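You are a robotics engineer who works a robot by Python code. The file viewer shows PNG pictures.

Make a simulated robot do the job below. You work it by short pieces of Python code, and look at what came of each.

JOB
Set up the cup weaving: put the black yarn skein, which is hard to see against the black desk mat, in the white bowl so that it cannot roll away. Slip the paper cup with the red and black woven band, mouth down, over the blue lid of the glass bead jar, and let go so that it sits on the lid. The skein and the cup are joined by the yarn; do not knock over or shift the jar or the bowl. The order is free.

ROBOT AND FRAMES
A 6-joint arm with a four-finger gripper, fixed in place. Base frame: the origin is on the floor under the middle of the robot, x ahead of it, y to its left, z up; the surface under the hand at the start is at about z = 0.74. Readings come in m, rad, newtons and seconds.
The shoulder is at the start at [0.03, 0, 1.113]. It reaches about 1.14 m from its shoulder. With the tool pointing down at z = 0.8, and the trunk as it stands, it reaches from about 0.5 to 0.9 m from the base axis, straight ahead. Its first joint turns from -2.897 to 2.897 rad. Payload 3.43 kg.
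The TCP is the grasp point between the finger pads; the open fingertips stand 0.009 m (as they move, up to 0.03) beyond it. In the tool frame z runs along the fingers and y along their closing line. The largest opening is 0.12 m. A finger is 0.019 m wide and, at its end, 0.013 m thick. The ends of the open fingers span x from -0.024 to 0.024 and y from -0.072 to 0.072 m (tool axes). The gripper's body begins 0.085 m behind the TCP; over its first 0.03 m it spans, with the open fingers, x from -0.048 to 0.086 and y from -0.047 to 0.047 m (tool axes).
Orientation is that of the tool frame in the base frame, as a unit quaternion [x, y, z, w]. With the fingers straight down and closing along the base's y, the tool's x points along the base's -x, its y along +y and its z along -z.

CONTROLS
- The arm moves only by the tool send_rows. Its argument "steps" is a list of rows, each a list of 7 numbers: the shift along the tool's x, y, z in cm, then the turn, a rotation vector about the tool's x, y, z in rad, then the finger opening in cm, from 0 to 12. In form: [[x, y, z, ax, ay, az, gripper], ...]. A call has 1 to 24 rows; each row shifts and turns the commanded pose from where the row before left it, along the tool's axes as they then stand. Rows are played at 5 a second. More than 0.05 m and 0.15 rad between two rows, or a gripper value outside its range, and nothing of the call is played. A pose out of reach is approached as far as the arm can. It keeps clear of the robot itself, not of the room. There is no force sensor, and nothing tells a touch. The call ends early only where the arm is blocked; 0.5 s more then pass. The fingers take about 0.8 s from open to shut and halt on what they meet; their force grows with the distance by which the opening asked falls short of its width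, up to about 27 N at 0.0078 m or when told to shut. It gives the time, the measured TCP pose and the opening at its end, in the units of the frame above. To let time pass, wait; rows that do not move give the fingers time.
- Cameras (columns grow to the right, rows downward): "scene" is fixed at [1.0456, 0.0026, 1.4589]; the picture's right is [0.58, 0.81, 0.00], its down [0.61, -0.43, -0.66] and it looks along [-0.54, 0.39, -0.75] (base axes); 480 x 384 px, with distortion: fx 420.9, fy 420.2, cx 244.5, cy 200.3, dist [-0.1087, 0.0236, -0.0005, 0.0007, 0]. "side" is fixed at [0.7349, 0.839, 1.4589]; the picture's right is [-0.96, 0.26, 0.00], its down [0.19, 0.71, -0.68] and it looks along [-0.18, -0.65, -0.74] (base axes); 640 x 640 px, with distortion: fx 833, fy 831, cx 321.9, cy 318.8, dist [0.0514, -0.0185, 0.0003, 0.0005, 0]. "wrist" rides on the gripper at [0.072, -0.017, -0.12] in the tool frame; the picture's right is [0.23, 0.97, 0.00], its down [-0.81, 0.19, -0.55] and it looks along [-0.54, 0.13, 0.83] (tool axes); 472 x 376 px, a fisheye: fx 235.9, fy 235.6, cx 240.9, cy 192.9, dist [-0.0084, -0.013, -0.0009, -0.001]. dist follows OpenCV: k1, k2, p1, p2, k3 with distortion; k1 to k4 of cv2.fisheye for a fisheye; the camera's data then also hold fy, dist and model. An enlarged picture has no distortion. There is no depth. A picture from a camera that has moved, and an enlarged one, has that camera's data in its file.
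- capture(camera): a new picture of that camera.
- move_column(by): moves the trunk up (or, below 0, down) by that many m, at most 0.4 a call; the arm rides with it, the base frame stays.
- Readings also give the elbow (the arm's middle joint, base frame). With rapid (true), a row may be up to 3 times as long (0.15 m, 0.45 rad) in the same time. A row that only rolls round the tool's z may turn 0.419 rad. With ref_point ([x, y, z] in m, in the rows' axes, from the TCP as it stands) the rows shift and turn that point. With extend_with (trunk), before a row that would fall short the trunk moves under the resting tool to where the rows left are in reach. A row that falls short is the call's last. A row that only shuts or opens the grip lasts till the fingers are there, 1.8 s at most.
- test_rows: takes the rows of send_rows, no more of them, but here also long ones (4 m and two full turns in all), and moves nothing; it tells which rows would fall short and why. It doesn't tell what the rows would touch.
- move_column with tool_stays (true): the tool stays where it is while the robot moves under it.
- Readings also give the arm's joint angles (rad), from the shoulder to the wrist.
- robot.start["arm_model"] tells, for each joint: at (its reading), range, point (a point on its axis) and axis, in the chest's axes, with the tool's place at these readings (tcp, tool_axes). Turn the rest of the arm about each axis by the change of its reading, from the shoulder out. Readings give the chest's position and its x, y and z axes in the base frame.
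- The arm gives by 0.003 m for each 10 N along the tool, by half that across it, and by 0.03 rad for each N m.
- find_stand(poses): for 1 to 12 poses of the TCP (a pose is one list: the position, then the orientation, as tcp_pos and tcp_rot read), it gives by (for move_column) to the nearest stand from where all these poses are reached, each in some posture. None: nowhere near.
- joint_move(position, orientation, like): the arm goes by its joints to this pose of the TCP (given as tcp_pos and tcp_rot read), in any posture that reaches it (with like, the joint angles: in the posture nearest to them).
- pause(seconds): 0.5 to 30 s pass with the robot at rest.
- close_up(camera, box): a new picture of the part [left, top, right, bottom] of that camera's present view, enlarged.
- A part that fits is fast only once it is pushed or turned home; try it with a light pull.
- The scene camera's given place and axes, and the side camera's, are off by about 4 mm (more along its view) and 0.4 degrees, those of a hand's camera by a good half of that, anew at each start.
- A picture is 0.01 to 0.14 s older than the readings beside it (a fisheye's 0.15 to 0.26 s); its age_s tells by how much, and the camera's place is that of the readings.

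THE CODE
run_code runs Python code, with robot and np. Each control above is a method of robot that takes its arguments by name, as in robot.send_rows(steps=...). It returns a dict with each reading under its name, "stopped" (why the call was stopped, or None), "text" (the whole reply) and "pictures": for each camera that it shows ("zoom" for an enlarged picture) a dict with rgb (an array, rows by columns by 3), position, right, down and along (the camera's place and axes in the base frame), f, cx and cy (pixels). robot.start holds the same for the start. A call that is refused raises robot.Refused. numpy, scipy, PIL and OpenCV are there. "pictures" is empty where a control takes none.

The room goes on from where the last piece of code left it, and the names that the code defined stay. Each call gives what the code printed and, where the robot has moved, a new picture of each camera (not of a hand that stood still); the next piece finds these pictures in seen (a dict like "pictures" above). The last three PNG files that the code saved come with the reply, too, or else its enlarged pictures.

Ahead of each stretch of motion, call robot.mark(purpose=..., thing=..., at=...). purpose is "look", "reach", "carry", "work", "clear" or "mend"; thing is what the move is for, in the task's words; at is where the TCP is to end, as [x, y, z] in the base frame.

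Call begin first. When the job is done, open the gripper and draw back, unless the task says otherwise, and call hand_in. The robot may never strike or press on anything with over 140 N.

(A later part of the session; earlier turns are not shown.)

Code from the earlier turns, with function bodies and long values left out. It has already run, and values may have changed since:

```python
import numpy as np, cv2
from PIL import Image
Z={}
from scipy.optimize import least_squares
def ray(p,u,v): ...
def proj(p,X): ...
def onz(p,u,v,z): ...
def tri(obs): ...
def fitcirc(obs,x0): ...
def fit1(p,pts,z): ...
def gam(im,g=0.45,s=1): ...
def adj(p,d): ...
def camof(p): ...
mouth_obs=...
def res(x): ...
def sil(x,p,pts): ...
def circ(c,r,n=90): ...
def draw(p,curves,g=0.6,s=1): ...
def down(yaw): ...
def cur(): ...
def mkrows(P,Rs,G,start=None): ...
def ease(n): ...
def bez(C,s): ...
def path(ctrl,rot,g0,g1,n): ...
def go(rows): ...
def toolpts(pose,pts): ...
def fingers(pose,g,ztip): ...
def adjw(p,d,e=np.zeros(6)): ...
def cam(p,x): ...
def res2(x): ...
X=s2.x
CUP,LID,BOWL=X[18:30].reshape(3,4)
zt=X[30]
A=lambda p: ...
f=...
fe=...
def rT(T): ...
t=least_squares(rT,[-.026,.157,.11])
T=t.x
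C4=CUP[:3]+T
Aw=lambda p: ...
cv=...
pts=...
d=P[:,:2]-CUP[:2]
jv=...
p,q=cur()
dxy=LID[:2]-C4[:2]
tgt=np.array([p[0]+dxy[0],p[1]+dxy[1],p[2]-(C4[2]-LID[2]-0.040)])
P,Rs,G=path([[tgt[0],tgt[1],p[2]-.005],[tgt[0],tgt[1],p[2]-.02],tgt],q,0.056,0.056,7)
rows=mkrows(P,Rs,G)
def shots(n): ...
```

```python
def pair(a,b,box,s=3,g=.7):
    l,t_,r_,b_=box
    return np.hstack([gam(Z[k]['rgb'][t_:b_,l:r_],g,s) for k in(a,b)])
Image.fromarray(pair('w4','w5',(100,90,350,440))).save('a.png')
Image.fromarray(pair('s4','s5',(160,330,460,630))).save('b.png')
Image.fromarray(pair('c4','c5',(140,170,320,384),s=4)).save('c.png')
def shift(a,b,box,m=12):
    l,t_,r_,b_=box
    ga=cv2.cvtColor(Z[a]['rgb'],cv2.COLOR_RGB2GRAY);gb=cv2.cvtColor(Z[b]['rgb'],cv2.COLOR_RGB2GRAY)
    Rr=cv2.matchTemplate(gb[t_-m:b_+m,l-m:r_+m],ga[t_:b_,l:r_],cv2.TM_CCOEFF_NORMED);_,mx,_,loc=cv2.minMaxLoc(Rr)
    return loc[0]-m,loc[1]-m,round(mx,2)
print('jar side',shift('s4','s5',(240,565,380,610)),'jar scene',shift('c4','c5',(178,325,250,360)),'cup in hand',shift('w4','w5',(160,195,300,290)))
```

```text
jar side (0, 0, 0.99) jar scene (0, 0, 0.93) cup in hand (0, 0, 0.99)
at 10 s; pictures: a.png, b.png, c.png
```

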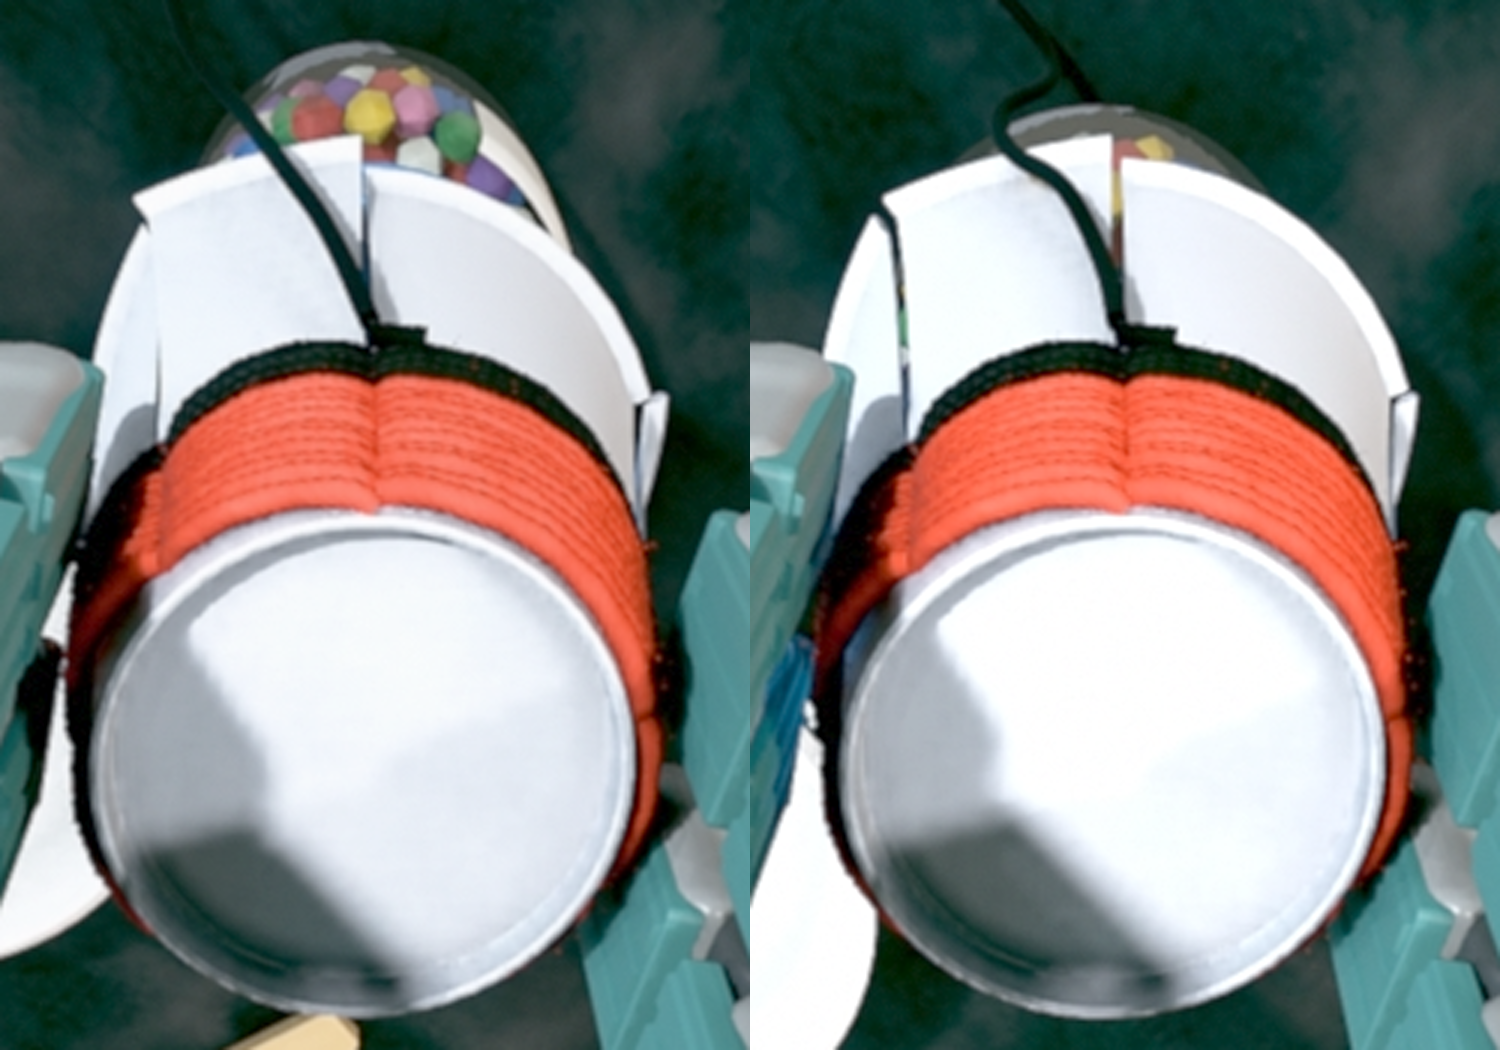

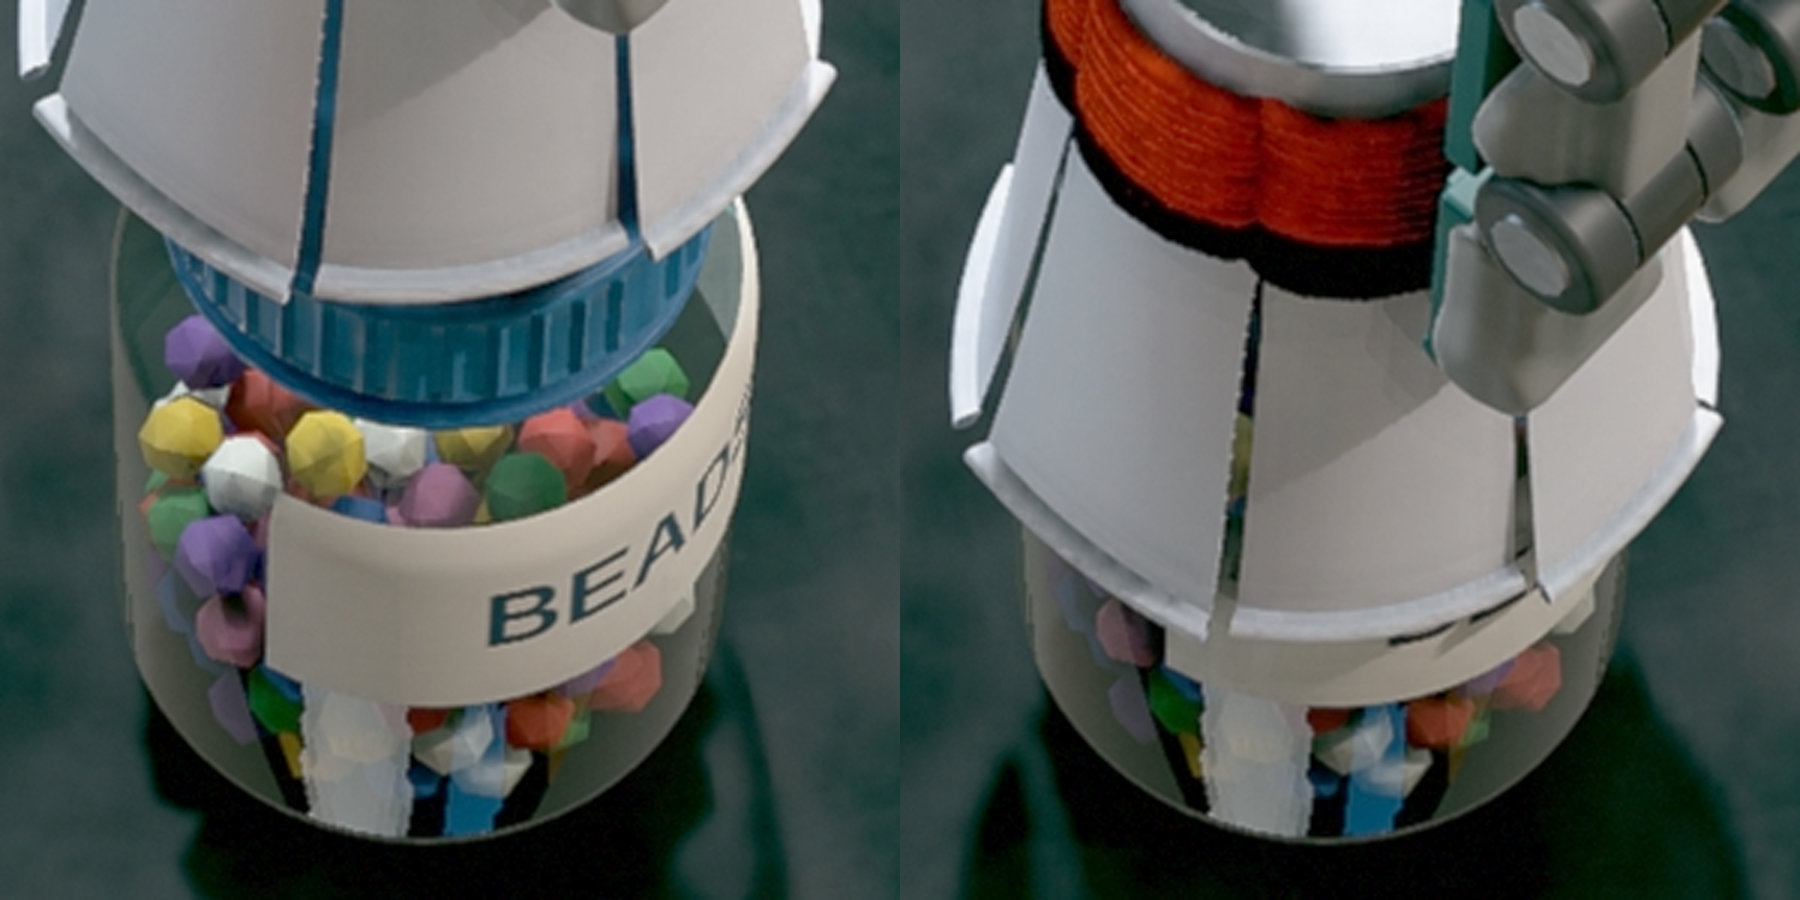

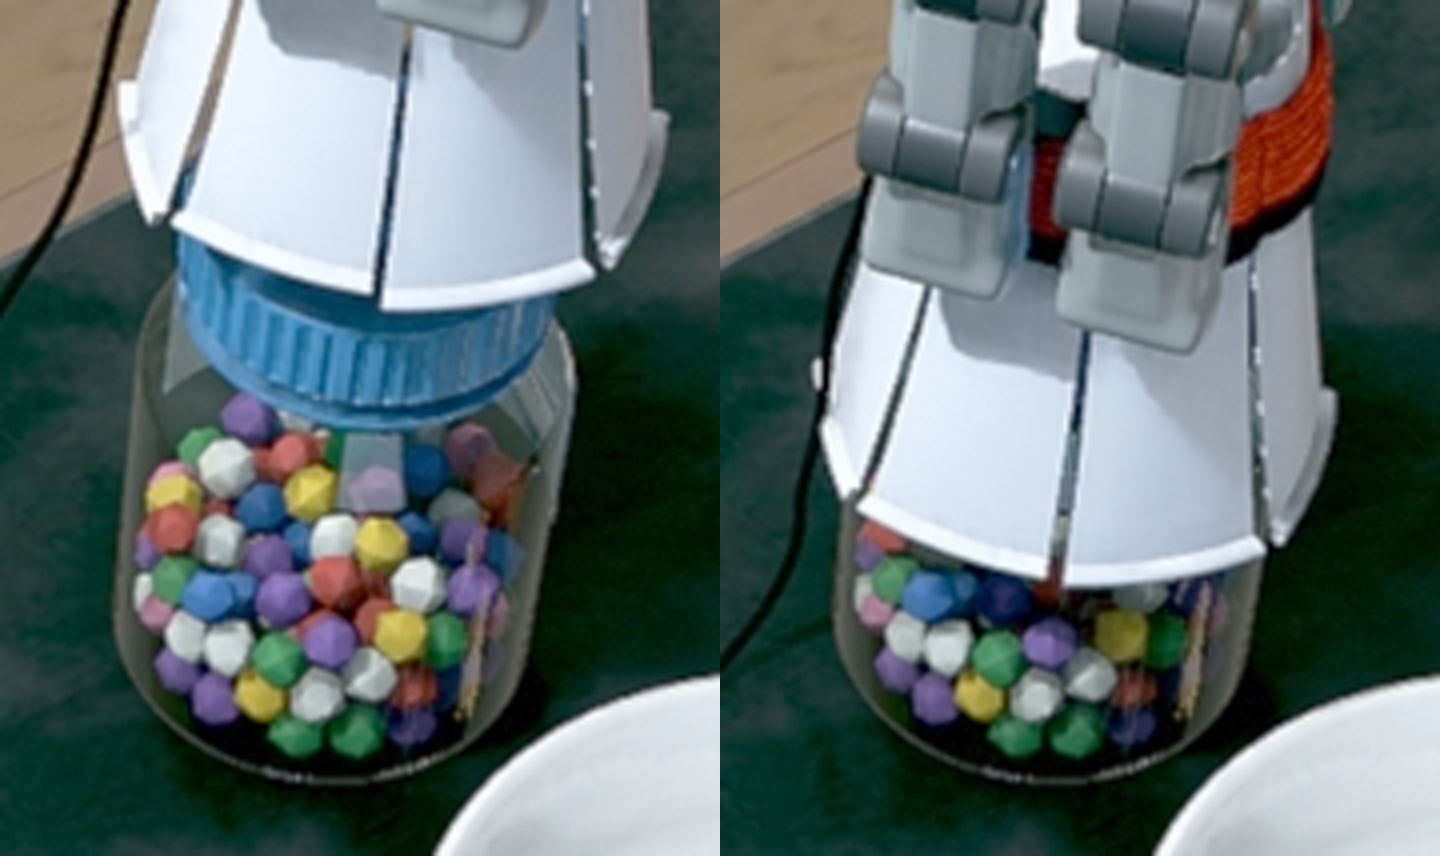

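```python
p,q=cur()
robot.mark(purpose='carry',thing='paper cup',at=[float(p[0]),float(p[1]),float(p[2]-0.010)])
r=go([[0,0,.4,0,0,0,5.6],[0,0,.35,0,0,0,5.6],[0,0,.25,0,0,0,5.6]])
shots(6)
print('jar side',shift('s4','s6',(250,585,370,612)),'jar scene',shift('c4','c6',(180,335,250,362)),'cup in hand',shift('w4','w6',(160,195,300,290)))
print('cup side',shift('s5','s6',(215,340,330,430),m=35),'hand side',shift('s5','s6',(350,300,450,440),m=35))
Image.fromarray(pair('w5','w6',(100,90,350,440))).save('a.png')
Image.fromarray(pair('s5','s6',(160,190,460,630),s=2.5)).save('b.png')
Image.fromarray(pair('c5','c6',(140,130,320,384),s=4)).save('c.png')
```

```text
time: 10.6
tcp_pos: [0.6077, 0.4574, 0.871]
tcp_rot: [-0.277, 0.961, 0.002, 0.001]
opening: 0.0581
joint angles: [-0.668, 0.934, 0.0, 2.257, 0.005, 1.562, 0.108]
elbow: [0.2927, 0.208, 1.3605]
joints allow a turn about the tool's z of: [2.793, -2.967]
trunk travel left (down, up): [-0.1, 0.44]
chest position: [0.0033, 0.0037, 1.1131]
chest axes: [[1.0, 0.0, -0.0032], [0.0, 1.0, -0.0028], [0.0032, 0.0028, 1.0]]
jar side (0, -1, 0.97) jar scene (0, 0, 0.92) cup in hand (0, -1, 0.92)
cup side (1, 12, 0.99) hand side (1, 15, 0.85)
at 11 s; pictures: scene, wrist, side, a.png, b.png, c.png
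```

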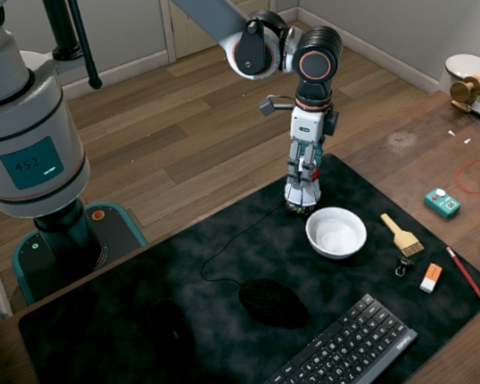

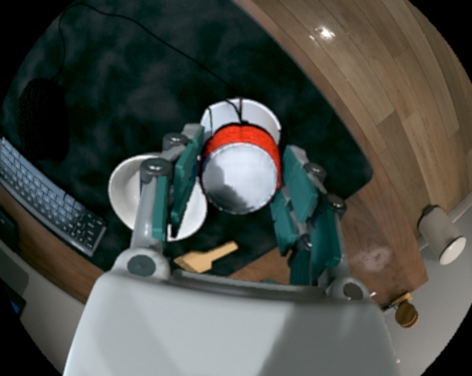

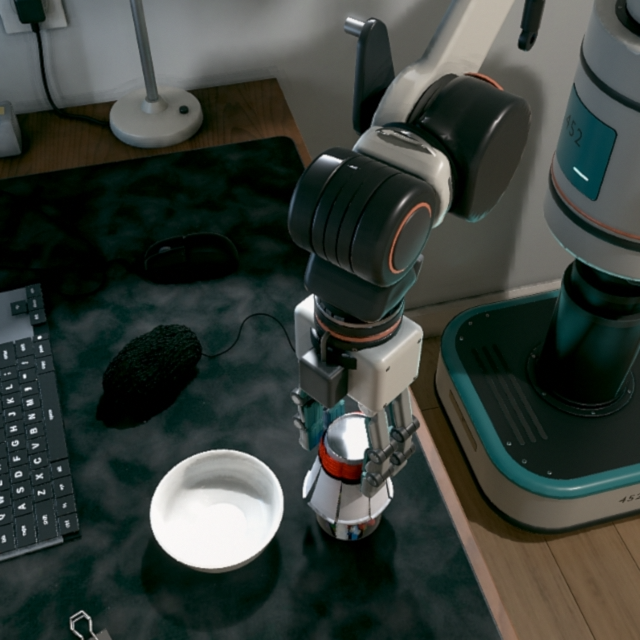

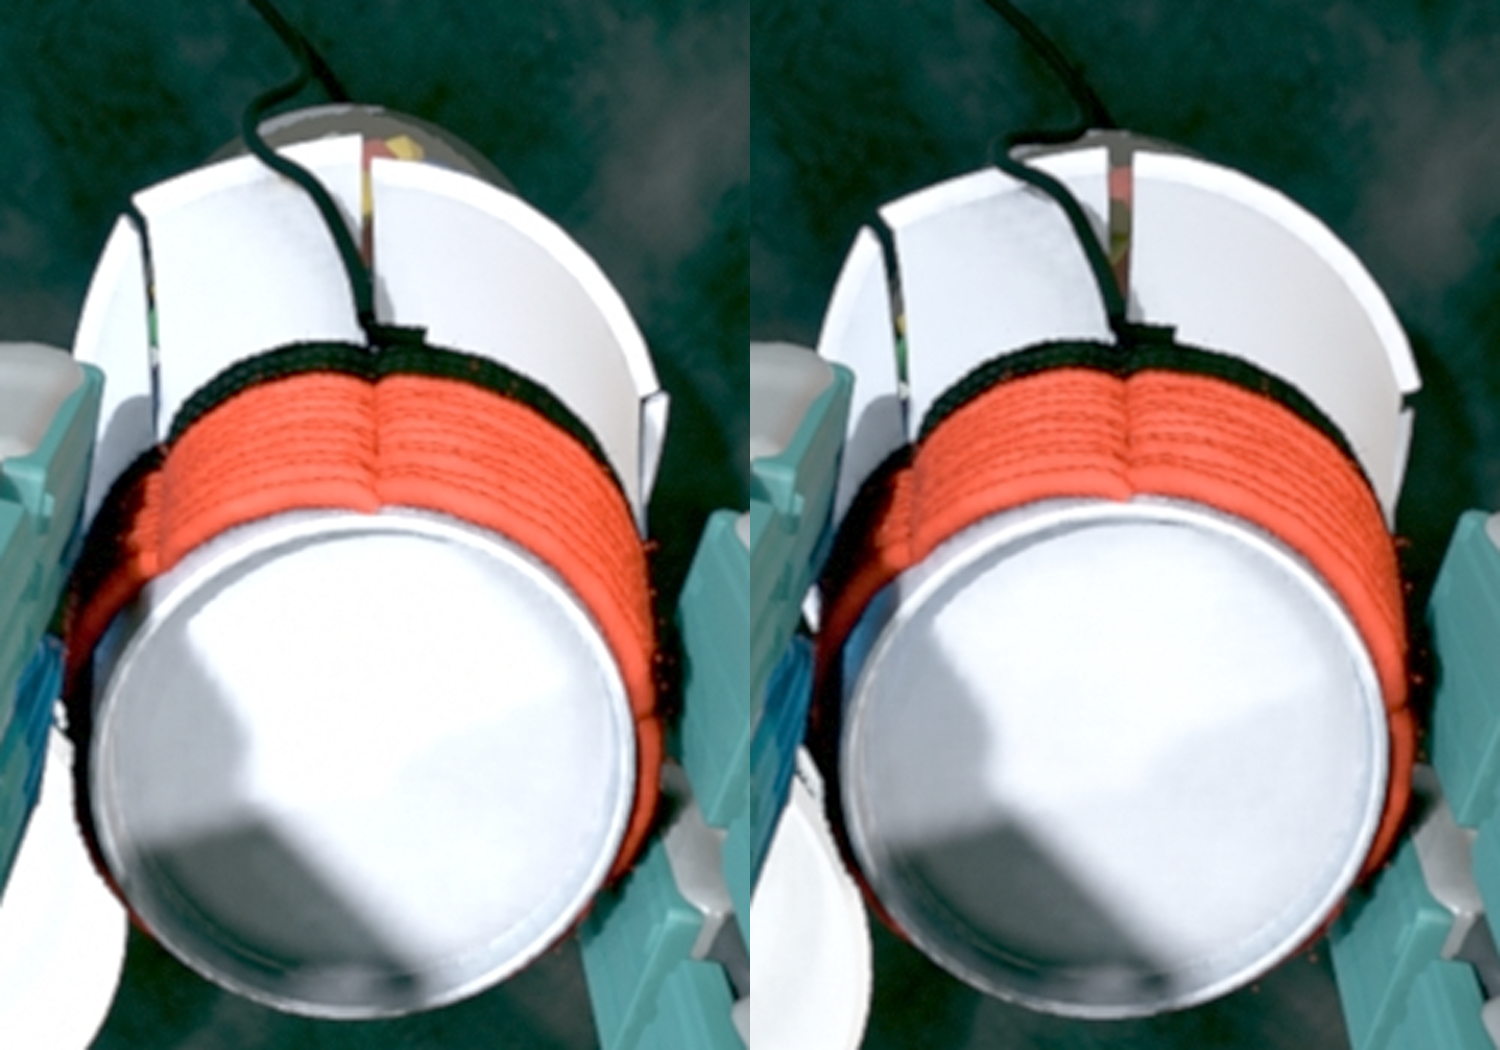

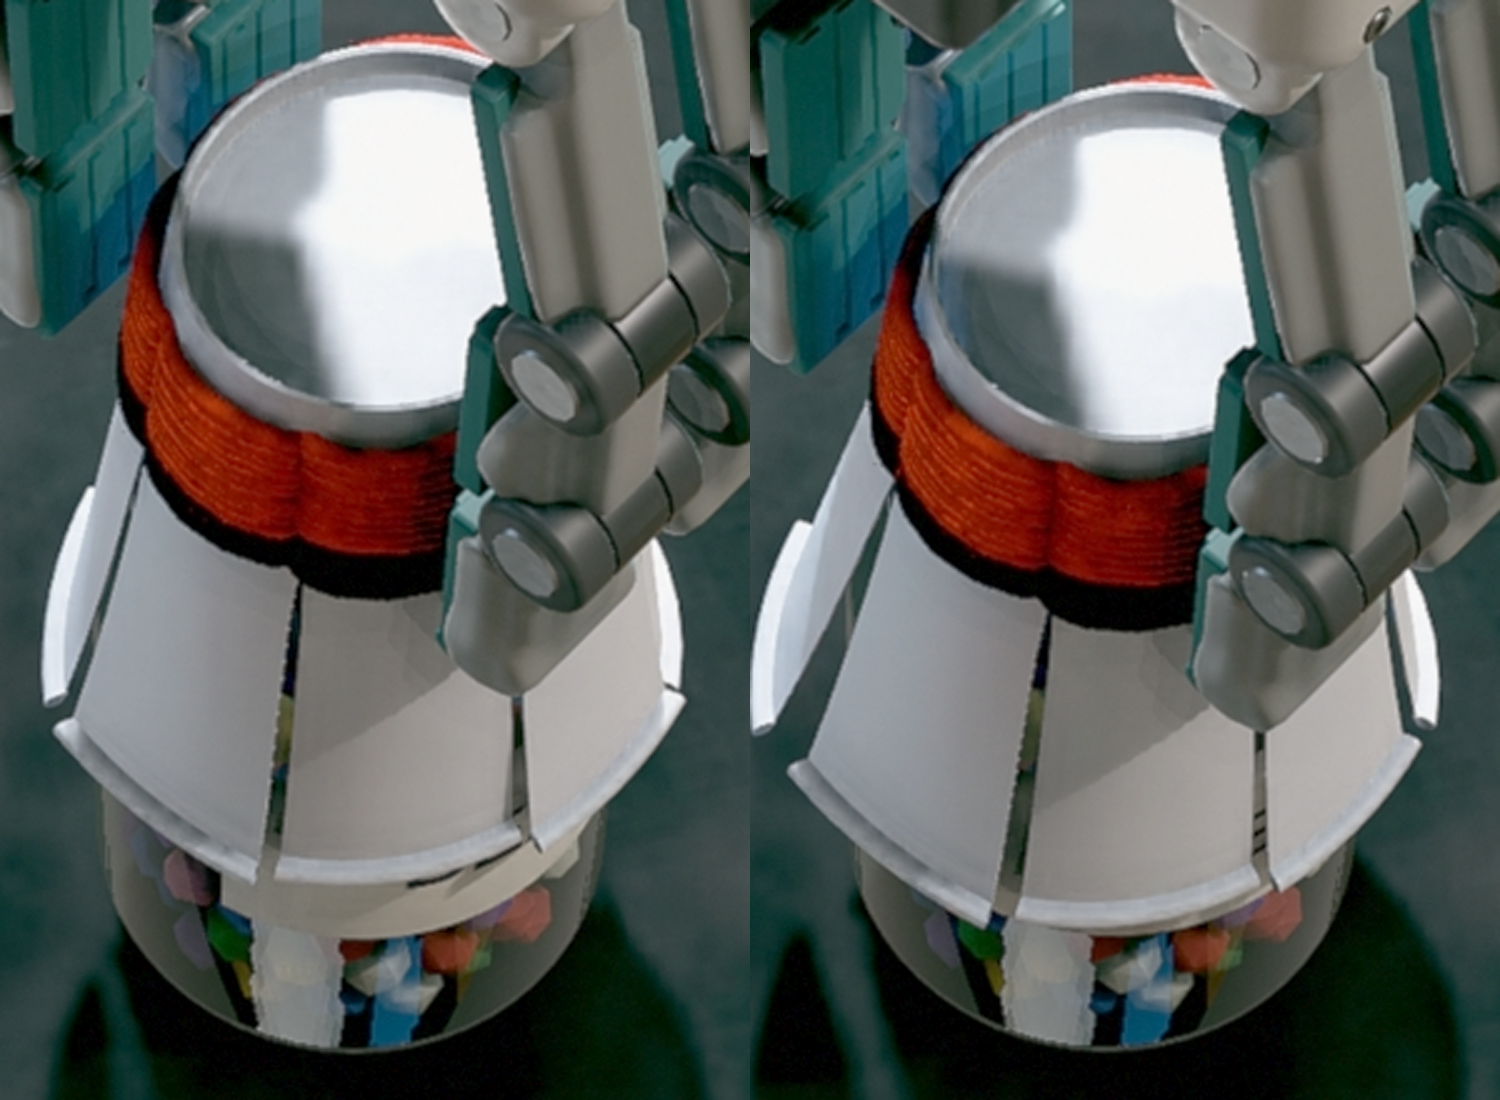

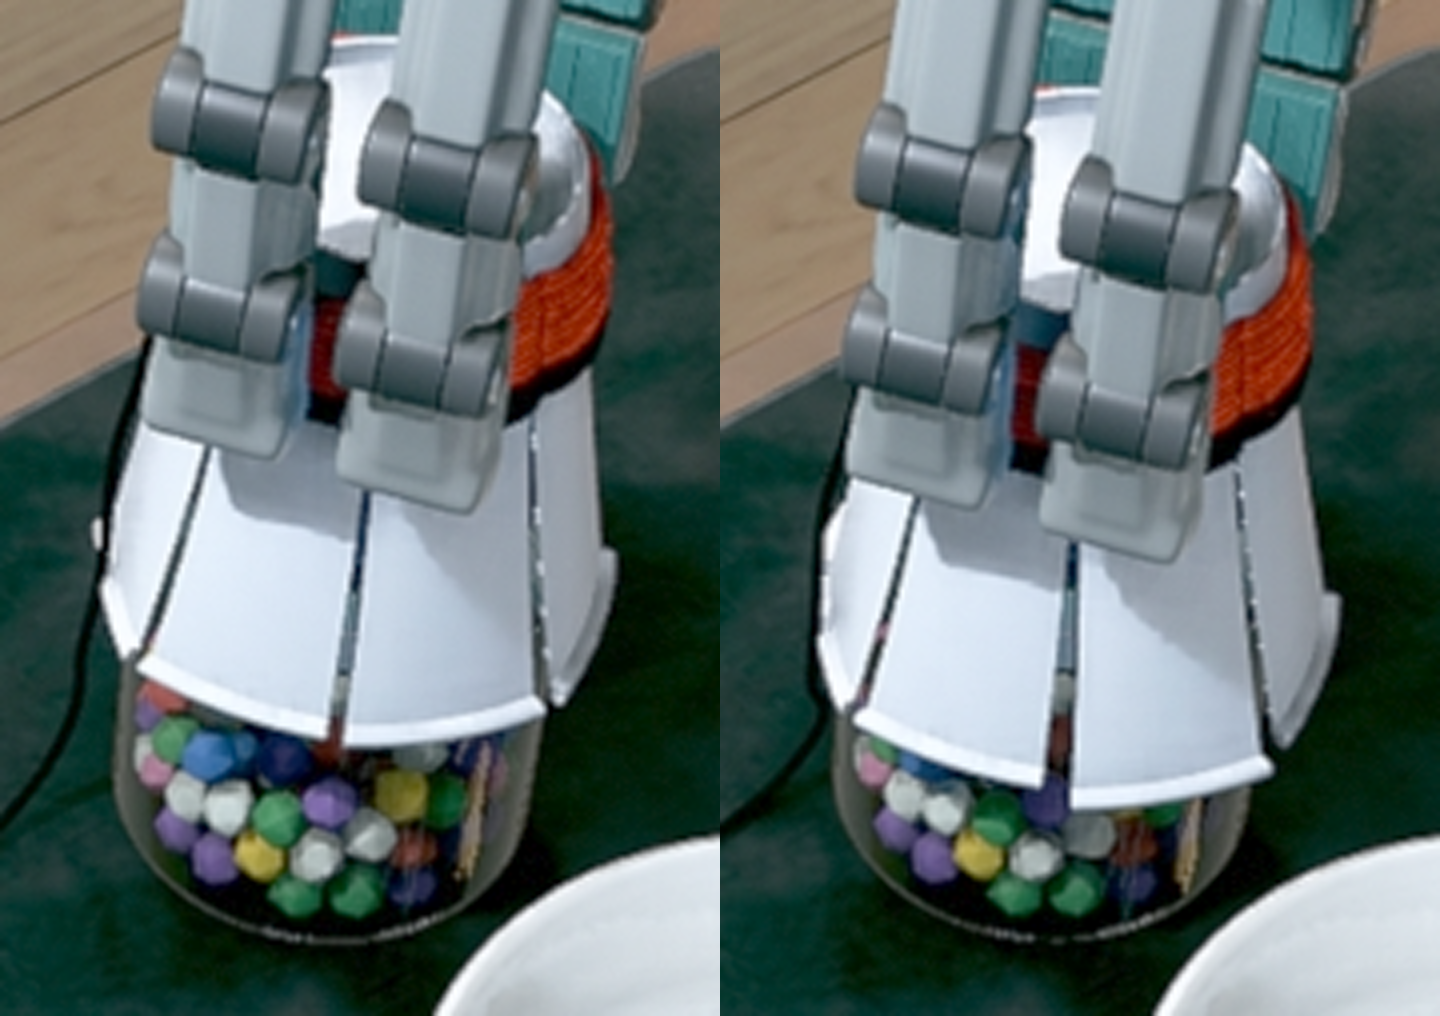

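```python
def sub(a,b,box,m=25):
    l,t_,r_,b_=box
    ga=cv2.cvtColor(Z[a]['rgb'],cv2.COLOR_RGB2GRAY);gb=cv2.cvtColor(Z[b]['rgb'],cv2.COLOR_RGB2GRAY)
    gb=cv2.copyMakeBorder(gb,m,m,m,m,cv2.BORDER_REPLICATE)
    Rr=cv2.matchTemplate(gb[t_:b_+2*m,l:r_+2*m],ga[t_:b_,l:r_],cv2.TM_CCOEFF_NORMED);_,mx,_,(x,y)=cv2.minMaxLoc(Rr)
    dx=0.5*(Rr[y,x-1]-Rr[y,x+1])/(Rr[y,x-1]-2*Rr[y,x]+Rr[y,x+1]);dy=0.5*(Rr[y-1,x]-Rr[y+1,x])/(Rr[y-1,x]-2*Rr[y,x]+Rr[y+1,x])
    return np.array([x-m+dx,y-m+dy]),mx
def mv(sa,sb,bs,ca,cb,bc,z):
    r=[]
    ds,m1=sub(sa,sb,bs);dc,m2=sub(ca,cb,bc)
    us=np.array([(bs[0]+bs[2])/2,(bs[1]+bs[3])/2]);uc=np.array([(bc[0]+bc[2])/2,(bc[1]+bc[3])/2])
    Ps=onz(A(Z[sa]),*us,z)[0];Pc=onz(A(Z[ca]),*uc,z)[0]
    o=least_squares(lambda T:np.r_[proj(A(Z[sb]),Ps+T)[0]-us-ds,proj(A(Z[cb]),Pc+T)[0]-uc-dc],[0,0,0])
    return (o.x*1000).round(1),o.fun.round(1),ds.round(1),dc.round(1),round(m1,2),round(m2,2)
print('hand body',mv('s5','s6',(375,150,440,195),'c5','c6',(215,22,270,55),0.97))
print('finger',mv('s5','s6',(345,385,410,460),'c5','c6',(225,160,270,245),0.875))
print('cup band',mv('s5','s6',(225,345,330,425),'c5','c6',(270,185,296,228),0.86))
```

```text
hand body (array([ -0.8,  -1.5, -10.2]), array([-0. ,  0. , -0.1, -0.1]), array([-1. , 19.9], dtype=float32), array([-5.2, 16.1], dtype=float32), 1.0, 0.99)
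finger (array([ -0.7,  -1.4, -10.1]), array([-0.,  0., -0., -0.]), array([-0.7, 15. ], dtype=float32), array([-4.7, 13.5], dtype=float32), 0.98, 0.97)
cup band (array([-0.6, -0.8, -7.7]), array([-0.,  0., -0., -0.]), array([ 0.8, 12.2], dtype=float32), array([-3.4,  9.8], dtype=float32), 0.99, 0.88)
at 11 s; pictures: none, as the robot has not moved
```

```python
p,q=cur()
d=np.array([0.0009,0.0012,-0.005]);dl=q.inv().apply(d)*100
robot.mark(purpose='carry',thing='paper cup',at=(p+d).tolist())
r=go([[float(dl[0]),float(dl[1]),float(dl[2]*.5),0,0,0,5.6],[0,0,float(dl[2]*.5),0,0,0,5.6]])
shots(7)
print('jar side',sub('s4','s7',(250,590,370,614)),'jar scene',sub('c4','c7',(180,340,250,364)),'cup in hand',sub('w4','w7',(160,195,300,290)))
print('hand body',mv('s6','s7',(375,170,440,215),'c6','c7',(210,38,265,71),0.96))
print('cup band',mv('s6','s7',(225,357,330,437),'c6','c7',(267,195,293,238),0.85))
Image.fromarray(pair('w6','w7',(100,90,350,440))).save('a.png')
Image.fromarray(pair('s6','s7',(160,190,460,630),s=2.5)).save('b.png')
Image.fromarray(pair('c6','c7',(140,130,320,384),s=4)).save('c.png')
```

```text
time: 11.4
tcp_pos: [0.609, 0.4595, 0.8667]
tcp_rot: [-0.277, 0.961, 0.002, 0.0]
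opening: 0.0581
joint angles: [-0.668, 0.948, 0.0, 2.257, 0.003, 1.566, 0.108]
elbow: [0.2953, 0.2076, 1.3578]
joints allow a turn about the tool's z of: [2.793, -2.967]
trunk travel left (down, up): [-0.1, 0.44]
chest position: [0.0033, 0.0034, 1.1131]
chest axes: [[1.0, 0.0, -0.0027], [0.0, 1.0, -0.0024], [0.0027, 0.0024, 1.0]]
jar side (array([-0.29766965,  0.0678829 ], dtype=float32), 0.9742979407310486) jar scene (array([ 0.1411411 , -0.10872061], dtype=float32), 0.9458388090133667) cup in hand (array([0.05990393, 3.9576545 ], dtype=float32), 0.9765154123306274)
hand body (array([ 1.6,  1.4, -3.6]), array([-0.1,  0.1, -0.2, -0.2]), array([-5.1, 14.6], dtype=float32), array([3.6, 6.2], dtype=float32), 0.99, 0.99)
cup band (array([ 1.2,  1.2, -2.7]), array([-0.1,  0.1, -0.2, -0.2]), array([-3.1,  9.8], dtype=float32), array([2.7, 3.8], dtype=float32), 0.97, 0.87)
at 11 s; pictures: scene, wrist, side, a.png, b.png, c.png
```

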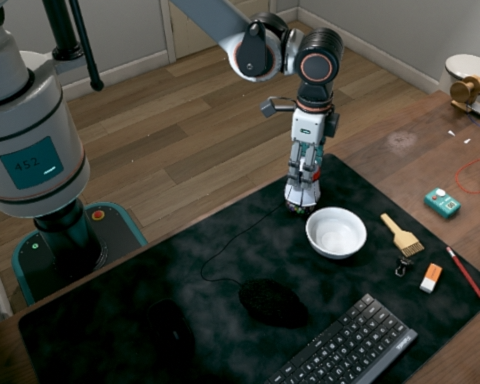

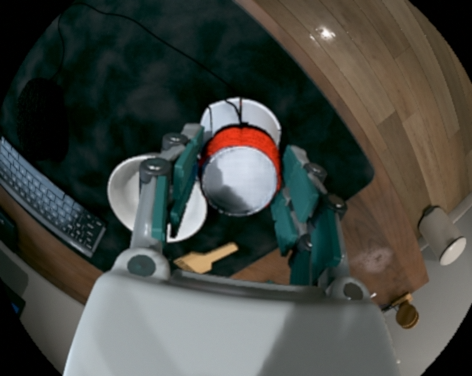

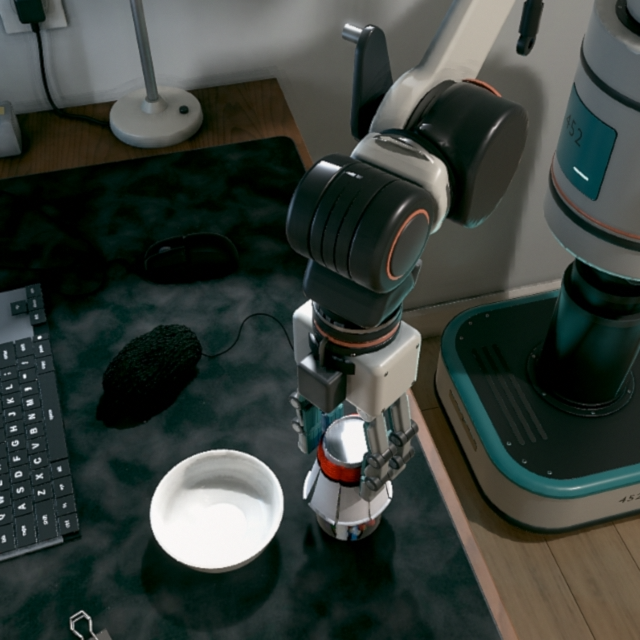

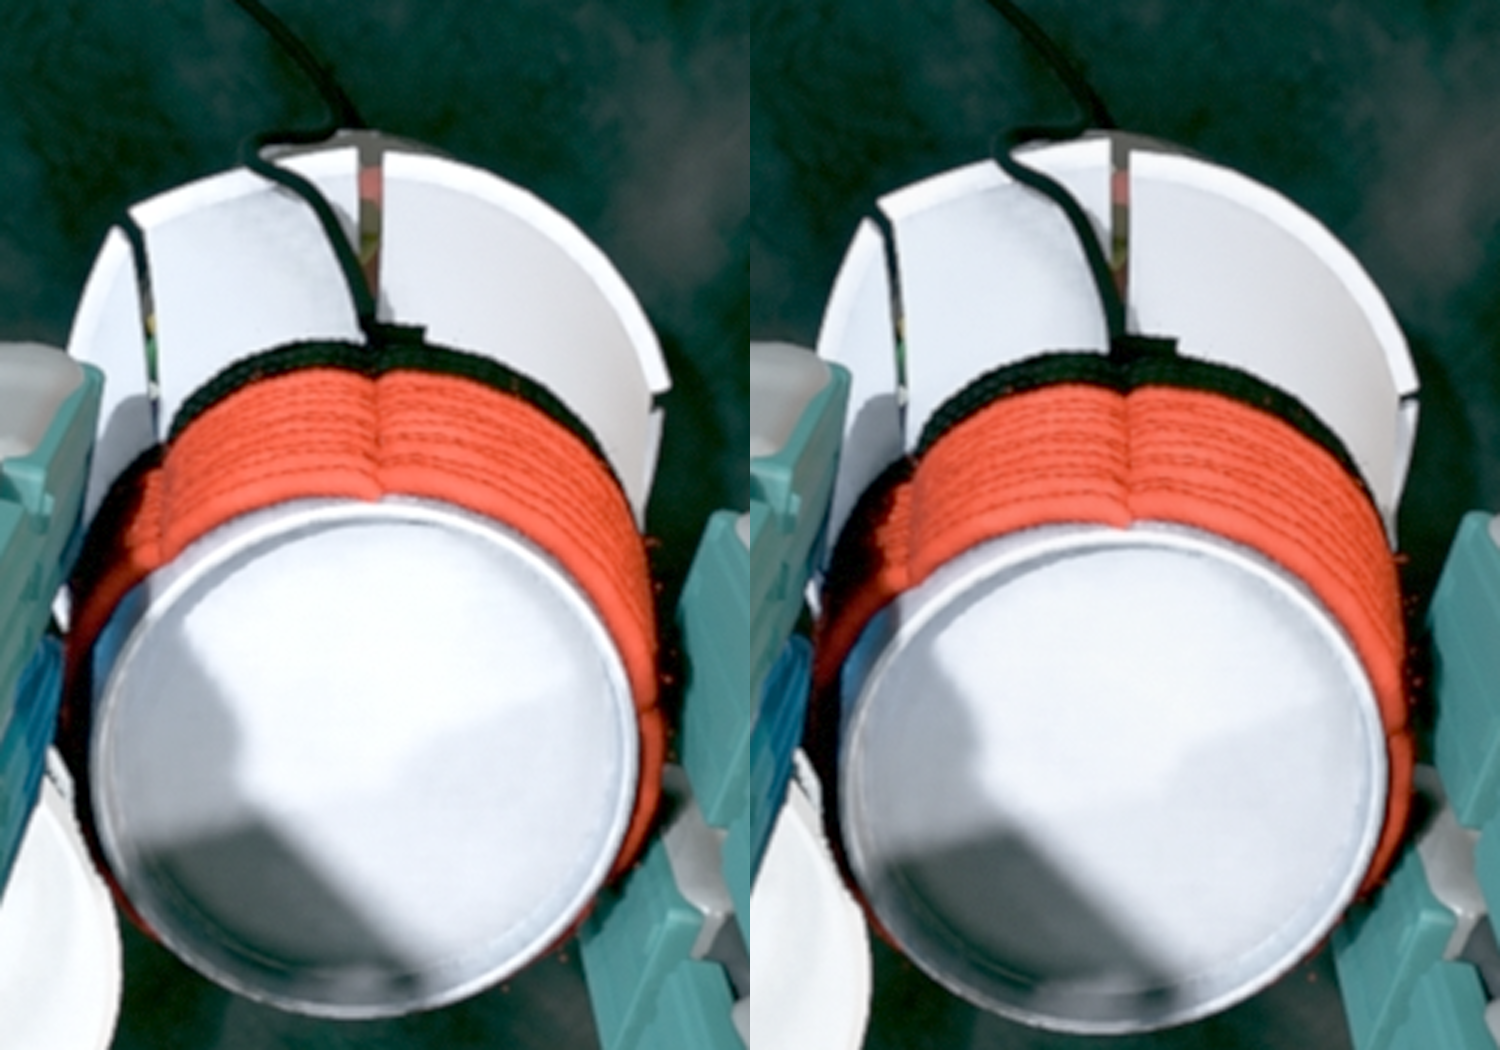

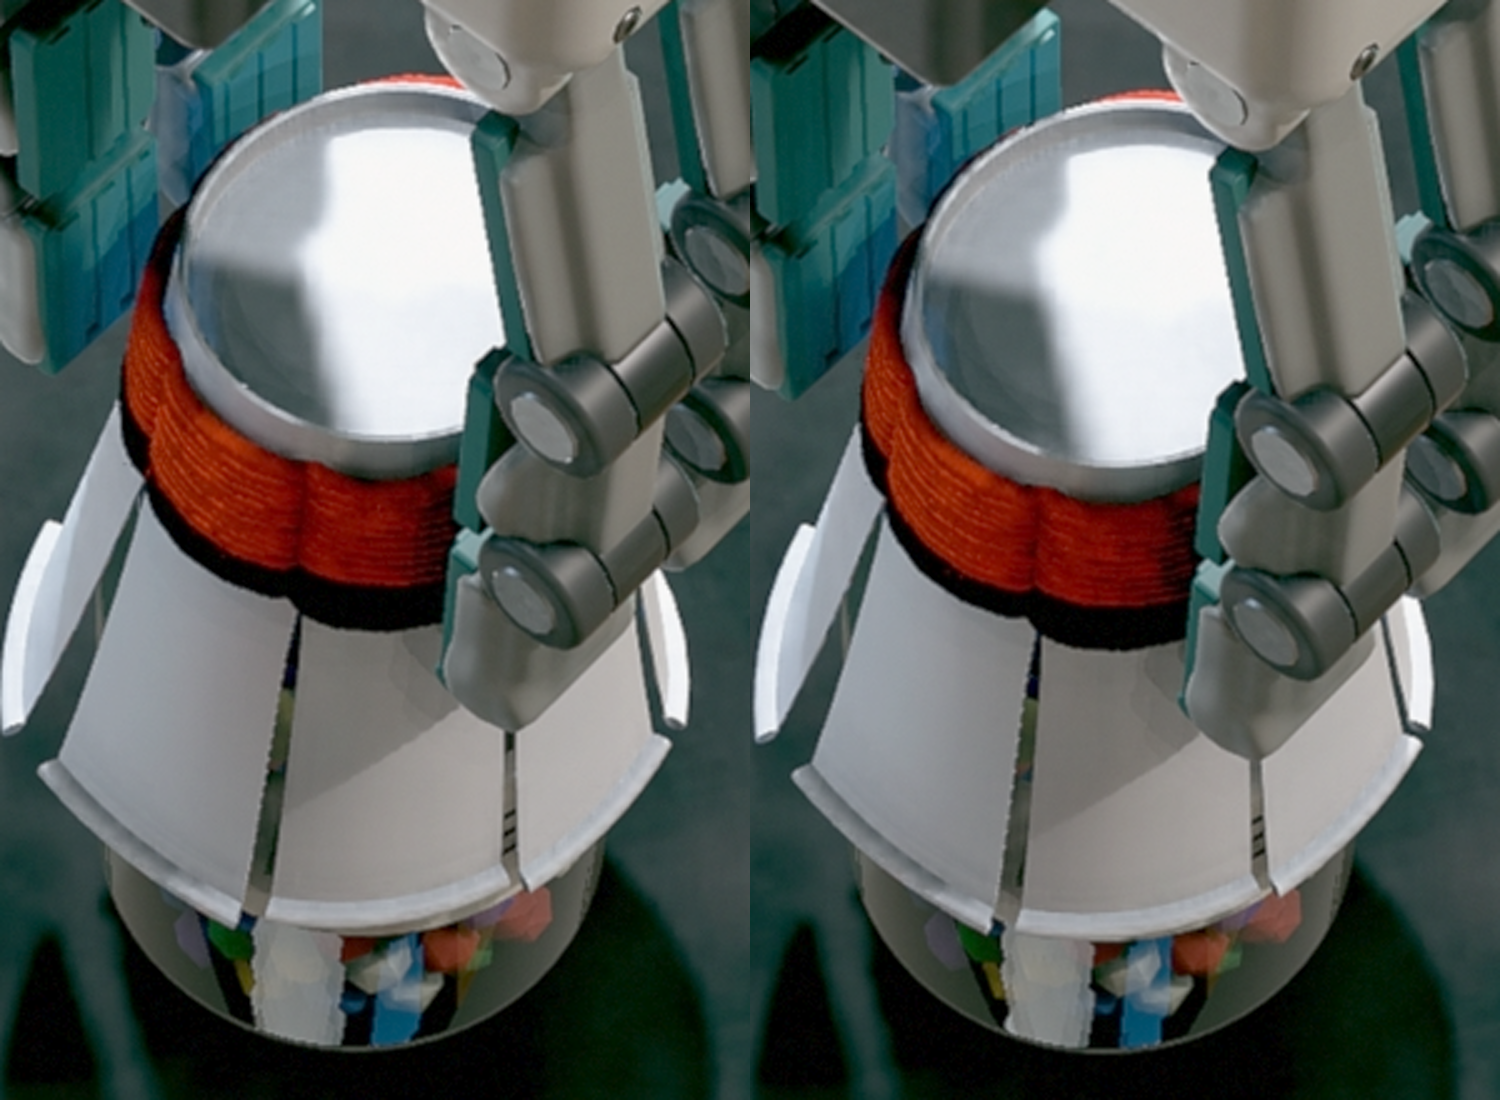

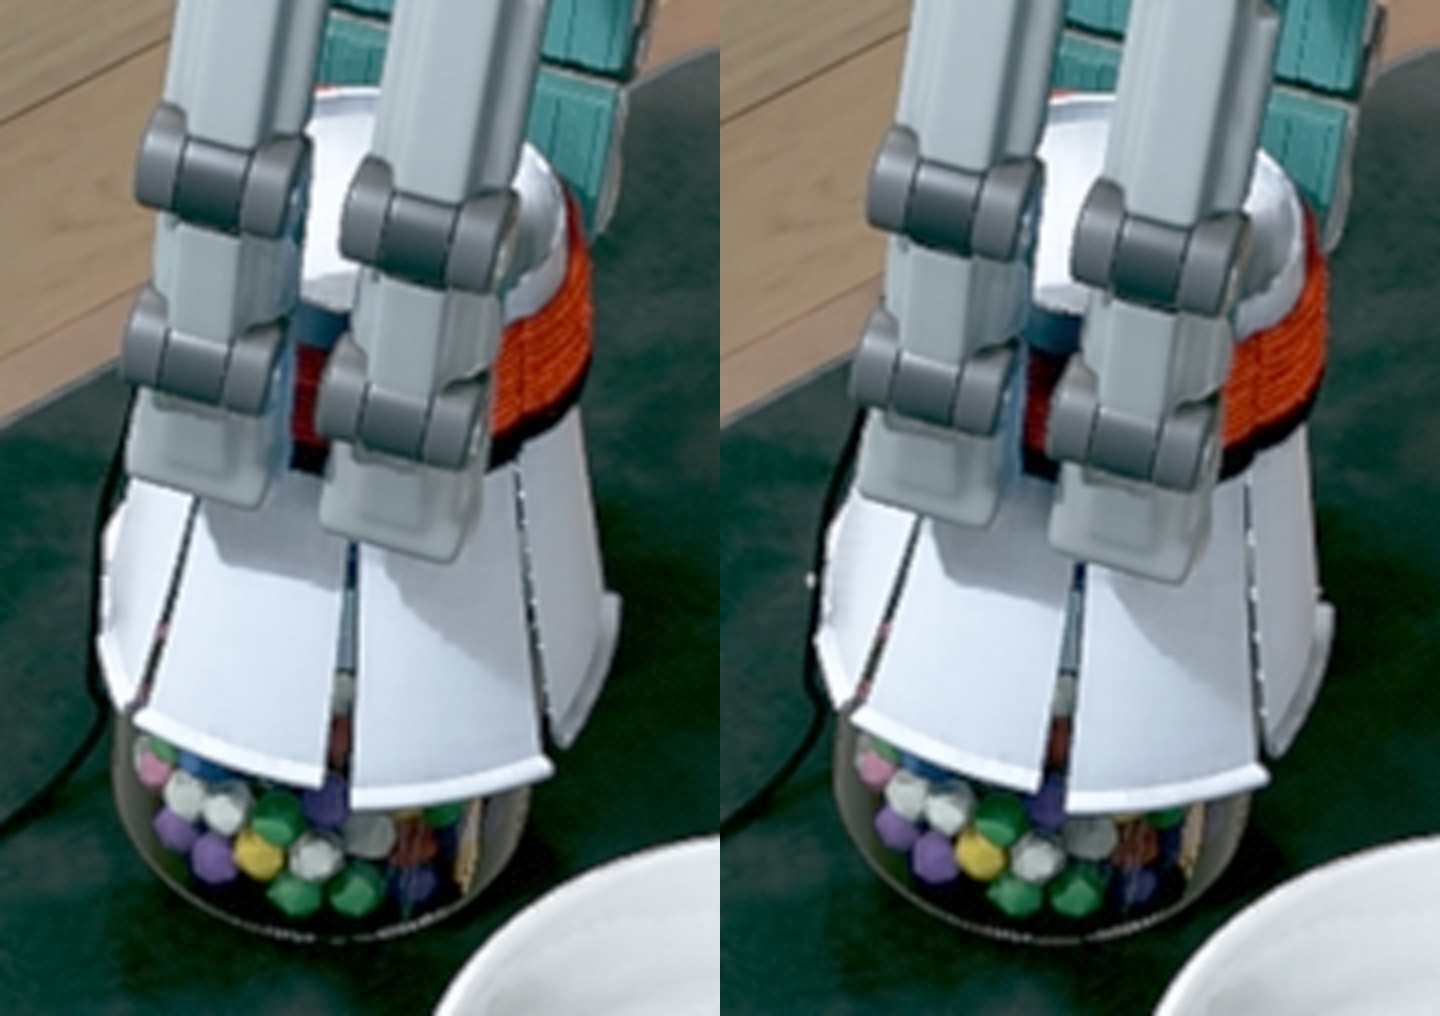

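```python
p,q=cur()
robot.mark(purpose='clear',thing='paper cup',at=[float(p[0]),float(p[1]),float(p[2]+0.055)])
r=go([[0,0,0,0,0,0,7.8],[0,0,-.8,0,0,0,8.2],[0,0,-1.7,0,0,0,8.6],[0,0,-1.9,0,0,0,9.0],[0,0,-1.1,0,0,0,9.2]])
shots(8)
print('jar side',sub('s4','s8',(250,590,370,614)),'jar scene',sub('c4','c8',(180,340,250,364)))
```

```text
time: 13.8
tcp_pos: [0.611, 0.4585, 0.9184]
tcp_rot: [-0.277, 0.961, 0.002, -0.001]
opening: 0.0917
joint angles: [-0.667, 0.871, 0.0, 2.169, 0.005, 1.569, 0.106]
elbow: [0.2781, 0.1987, 1.3819]
joints allow a turn about the tool's z of: [2.793, -2.967]
trunk travel left (down, up): [-0.1, 0.44]
chest position: [0.003, 0.0028, 1.1131]
chest axes: [[1.0, 0.0, -0.0033], [0.0, 1.0, -0.0028], [0.0033, 0.0028, 1.0]]
jar side (array([0.1330986 , 0.10408799], dtype=float32), 0.9944838285446167) jar scene (array([-0.03064178,  0.03319138], dtype=float32), 0.9550759792327881)
at 14 s; pictures: scene, wrist, side, 048_zoom.png, 049_zoom.png, 050_zoom.png
```

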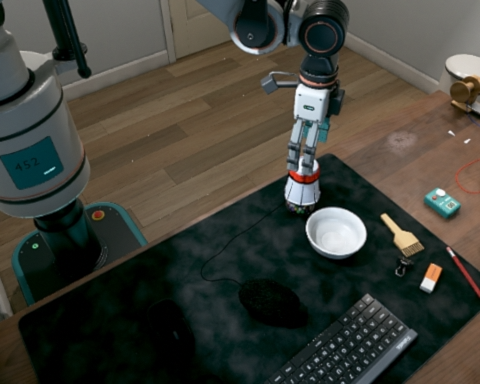

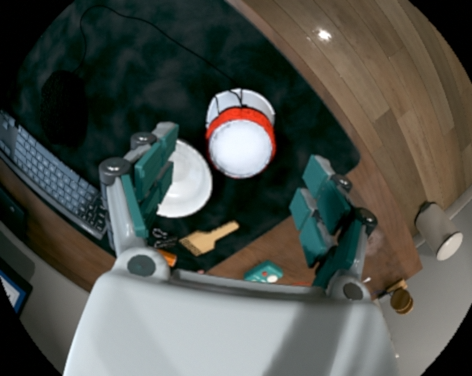

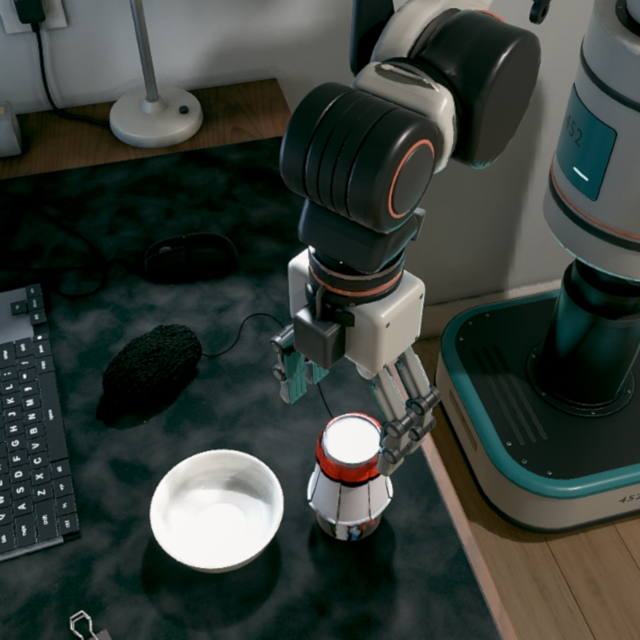

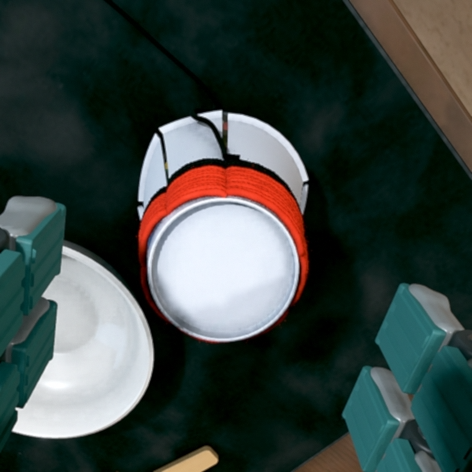

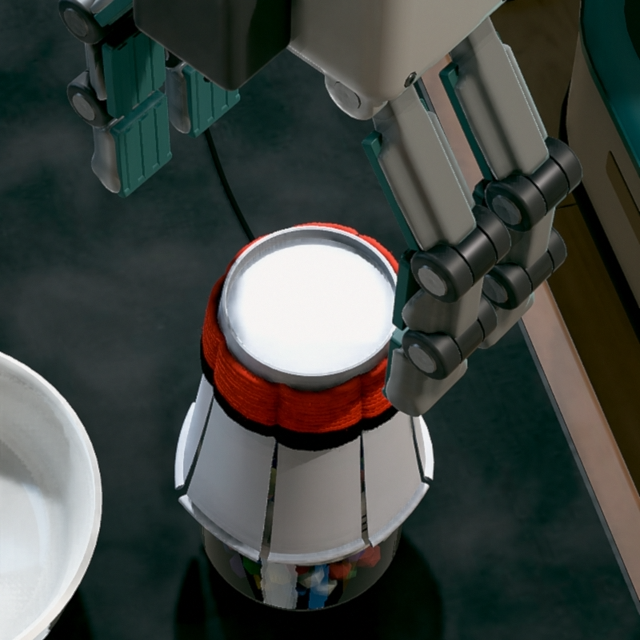

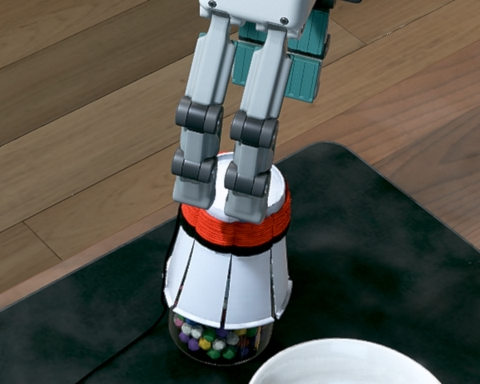

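```python
SK=f.x.copy()
p,q=cur()
tgt=np.array([SK[0],SK[1],0.85])
P,Rs,G=path([[0.68,0.365,0.935],[SK[0],SK[1],0.92],tgt],down(32),0.092,0.10,11)
rows=mkrows(P,Rs,G);print(P.round(3))
print(robot.test_rows(steps=rows)['text'])
robot.mark(purpose='reach',thing='black yarn skein',at=[float(SK[0]),float(SK[1]),0.782])
r=go(rows)
pose9=cur()
Z['w9']=robot.close_up(camera='wrist',box=[165,60,320,215])['pictures']['zoom']
Z['s9']=robot.close_up(camera='side',box=[60,260,260,460])['pictures']['zoom']
Z['s9c']=robot.close_up(camera='side',box=[260,340,450,550])['pictures']['zoom']
Z['c9c']=robot.close_up(camera='scene',box=[245,115,365,220])['pictures']['zoom']
Image.fromarray(gam(Z['w9']['rgb'],.5,2)).save('a.png')
Image.fromarray(gam(Z['s9']['rgb'],.5,1.5)).save('b.png')
Image.fromarray(Z['s9c']['rgb']).save('c.png')
```

```text
[[0.615 0.454 0.919]
 [0.625 0.44  0.921]
 [0.641 0.418 0.923]
 [0.662 0.389 0.925]
 [0.685 0.357 0.923]
 [0.71  0.323 0.918]
 [0.733 0.292 0.908]
 [0.751 0.267 0.892]
 [0.762 0.252 0.872]
 [0.765 0.247 0.856]
 [0.765 0.247 0.85 ]]
every row is in reach
time: 16.4
tcp_pos: [0.7627, 0.2458, 0.8523]
tcp_rot: [-0.274, 0.962, 0.001, 0.003]
opening: 0.0997
joint angles: [-0.321, 1.033, 0.0, 2.204, 0.002, 1.562, -0.234]
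elbow: [0.3697, 0.1104, 1.3261]
joints allow a turn about the tool's z of: [3.142, -2.618]
trunk travel left (down, up): [-0.1, 0.44]
chest position: [0.0044, 0.0021, 1.1116]
chest axes: [[1.0, -0.0001, -0.0041], [0.0001, 1.0, -0.0019], [0.0041, 0.0019, 1.0]]
at 16 s; pictures: scene, wrist, side, a.png, b.png, c.png
```

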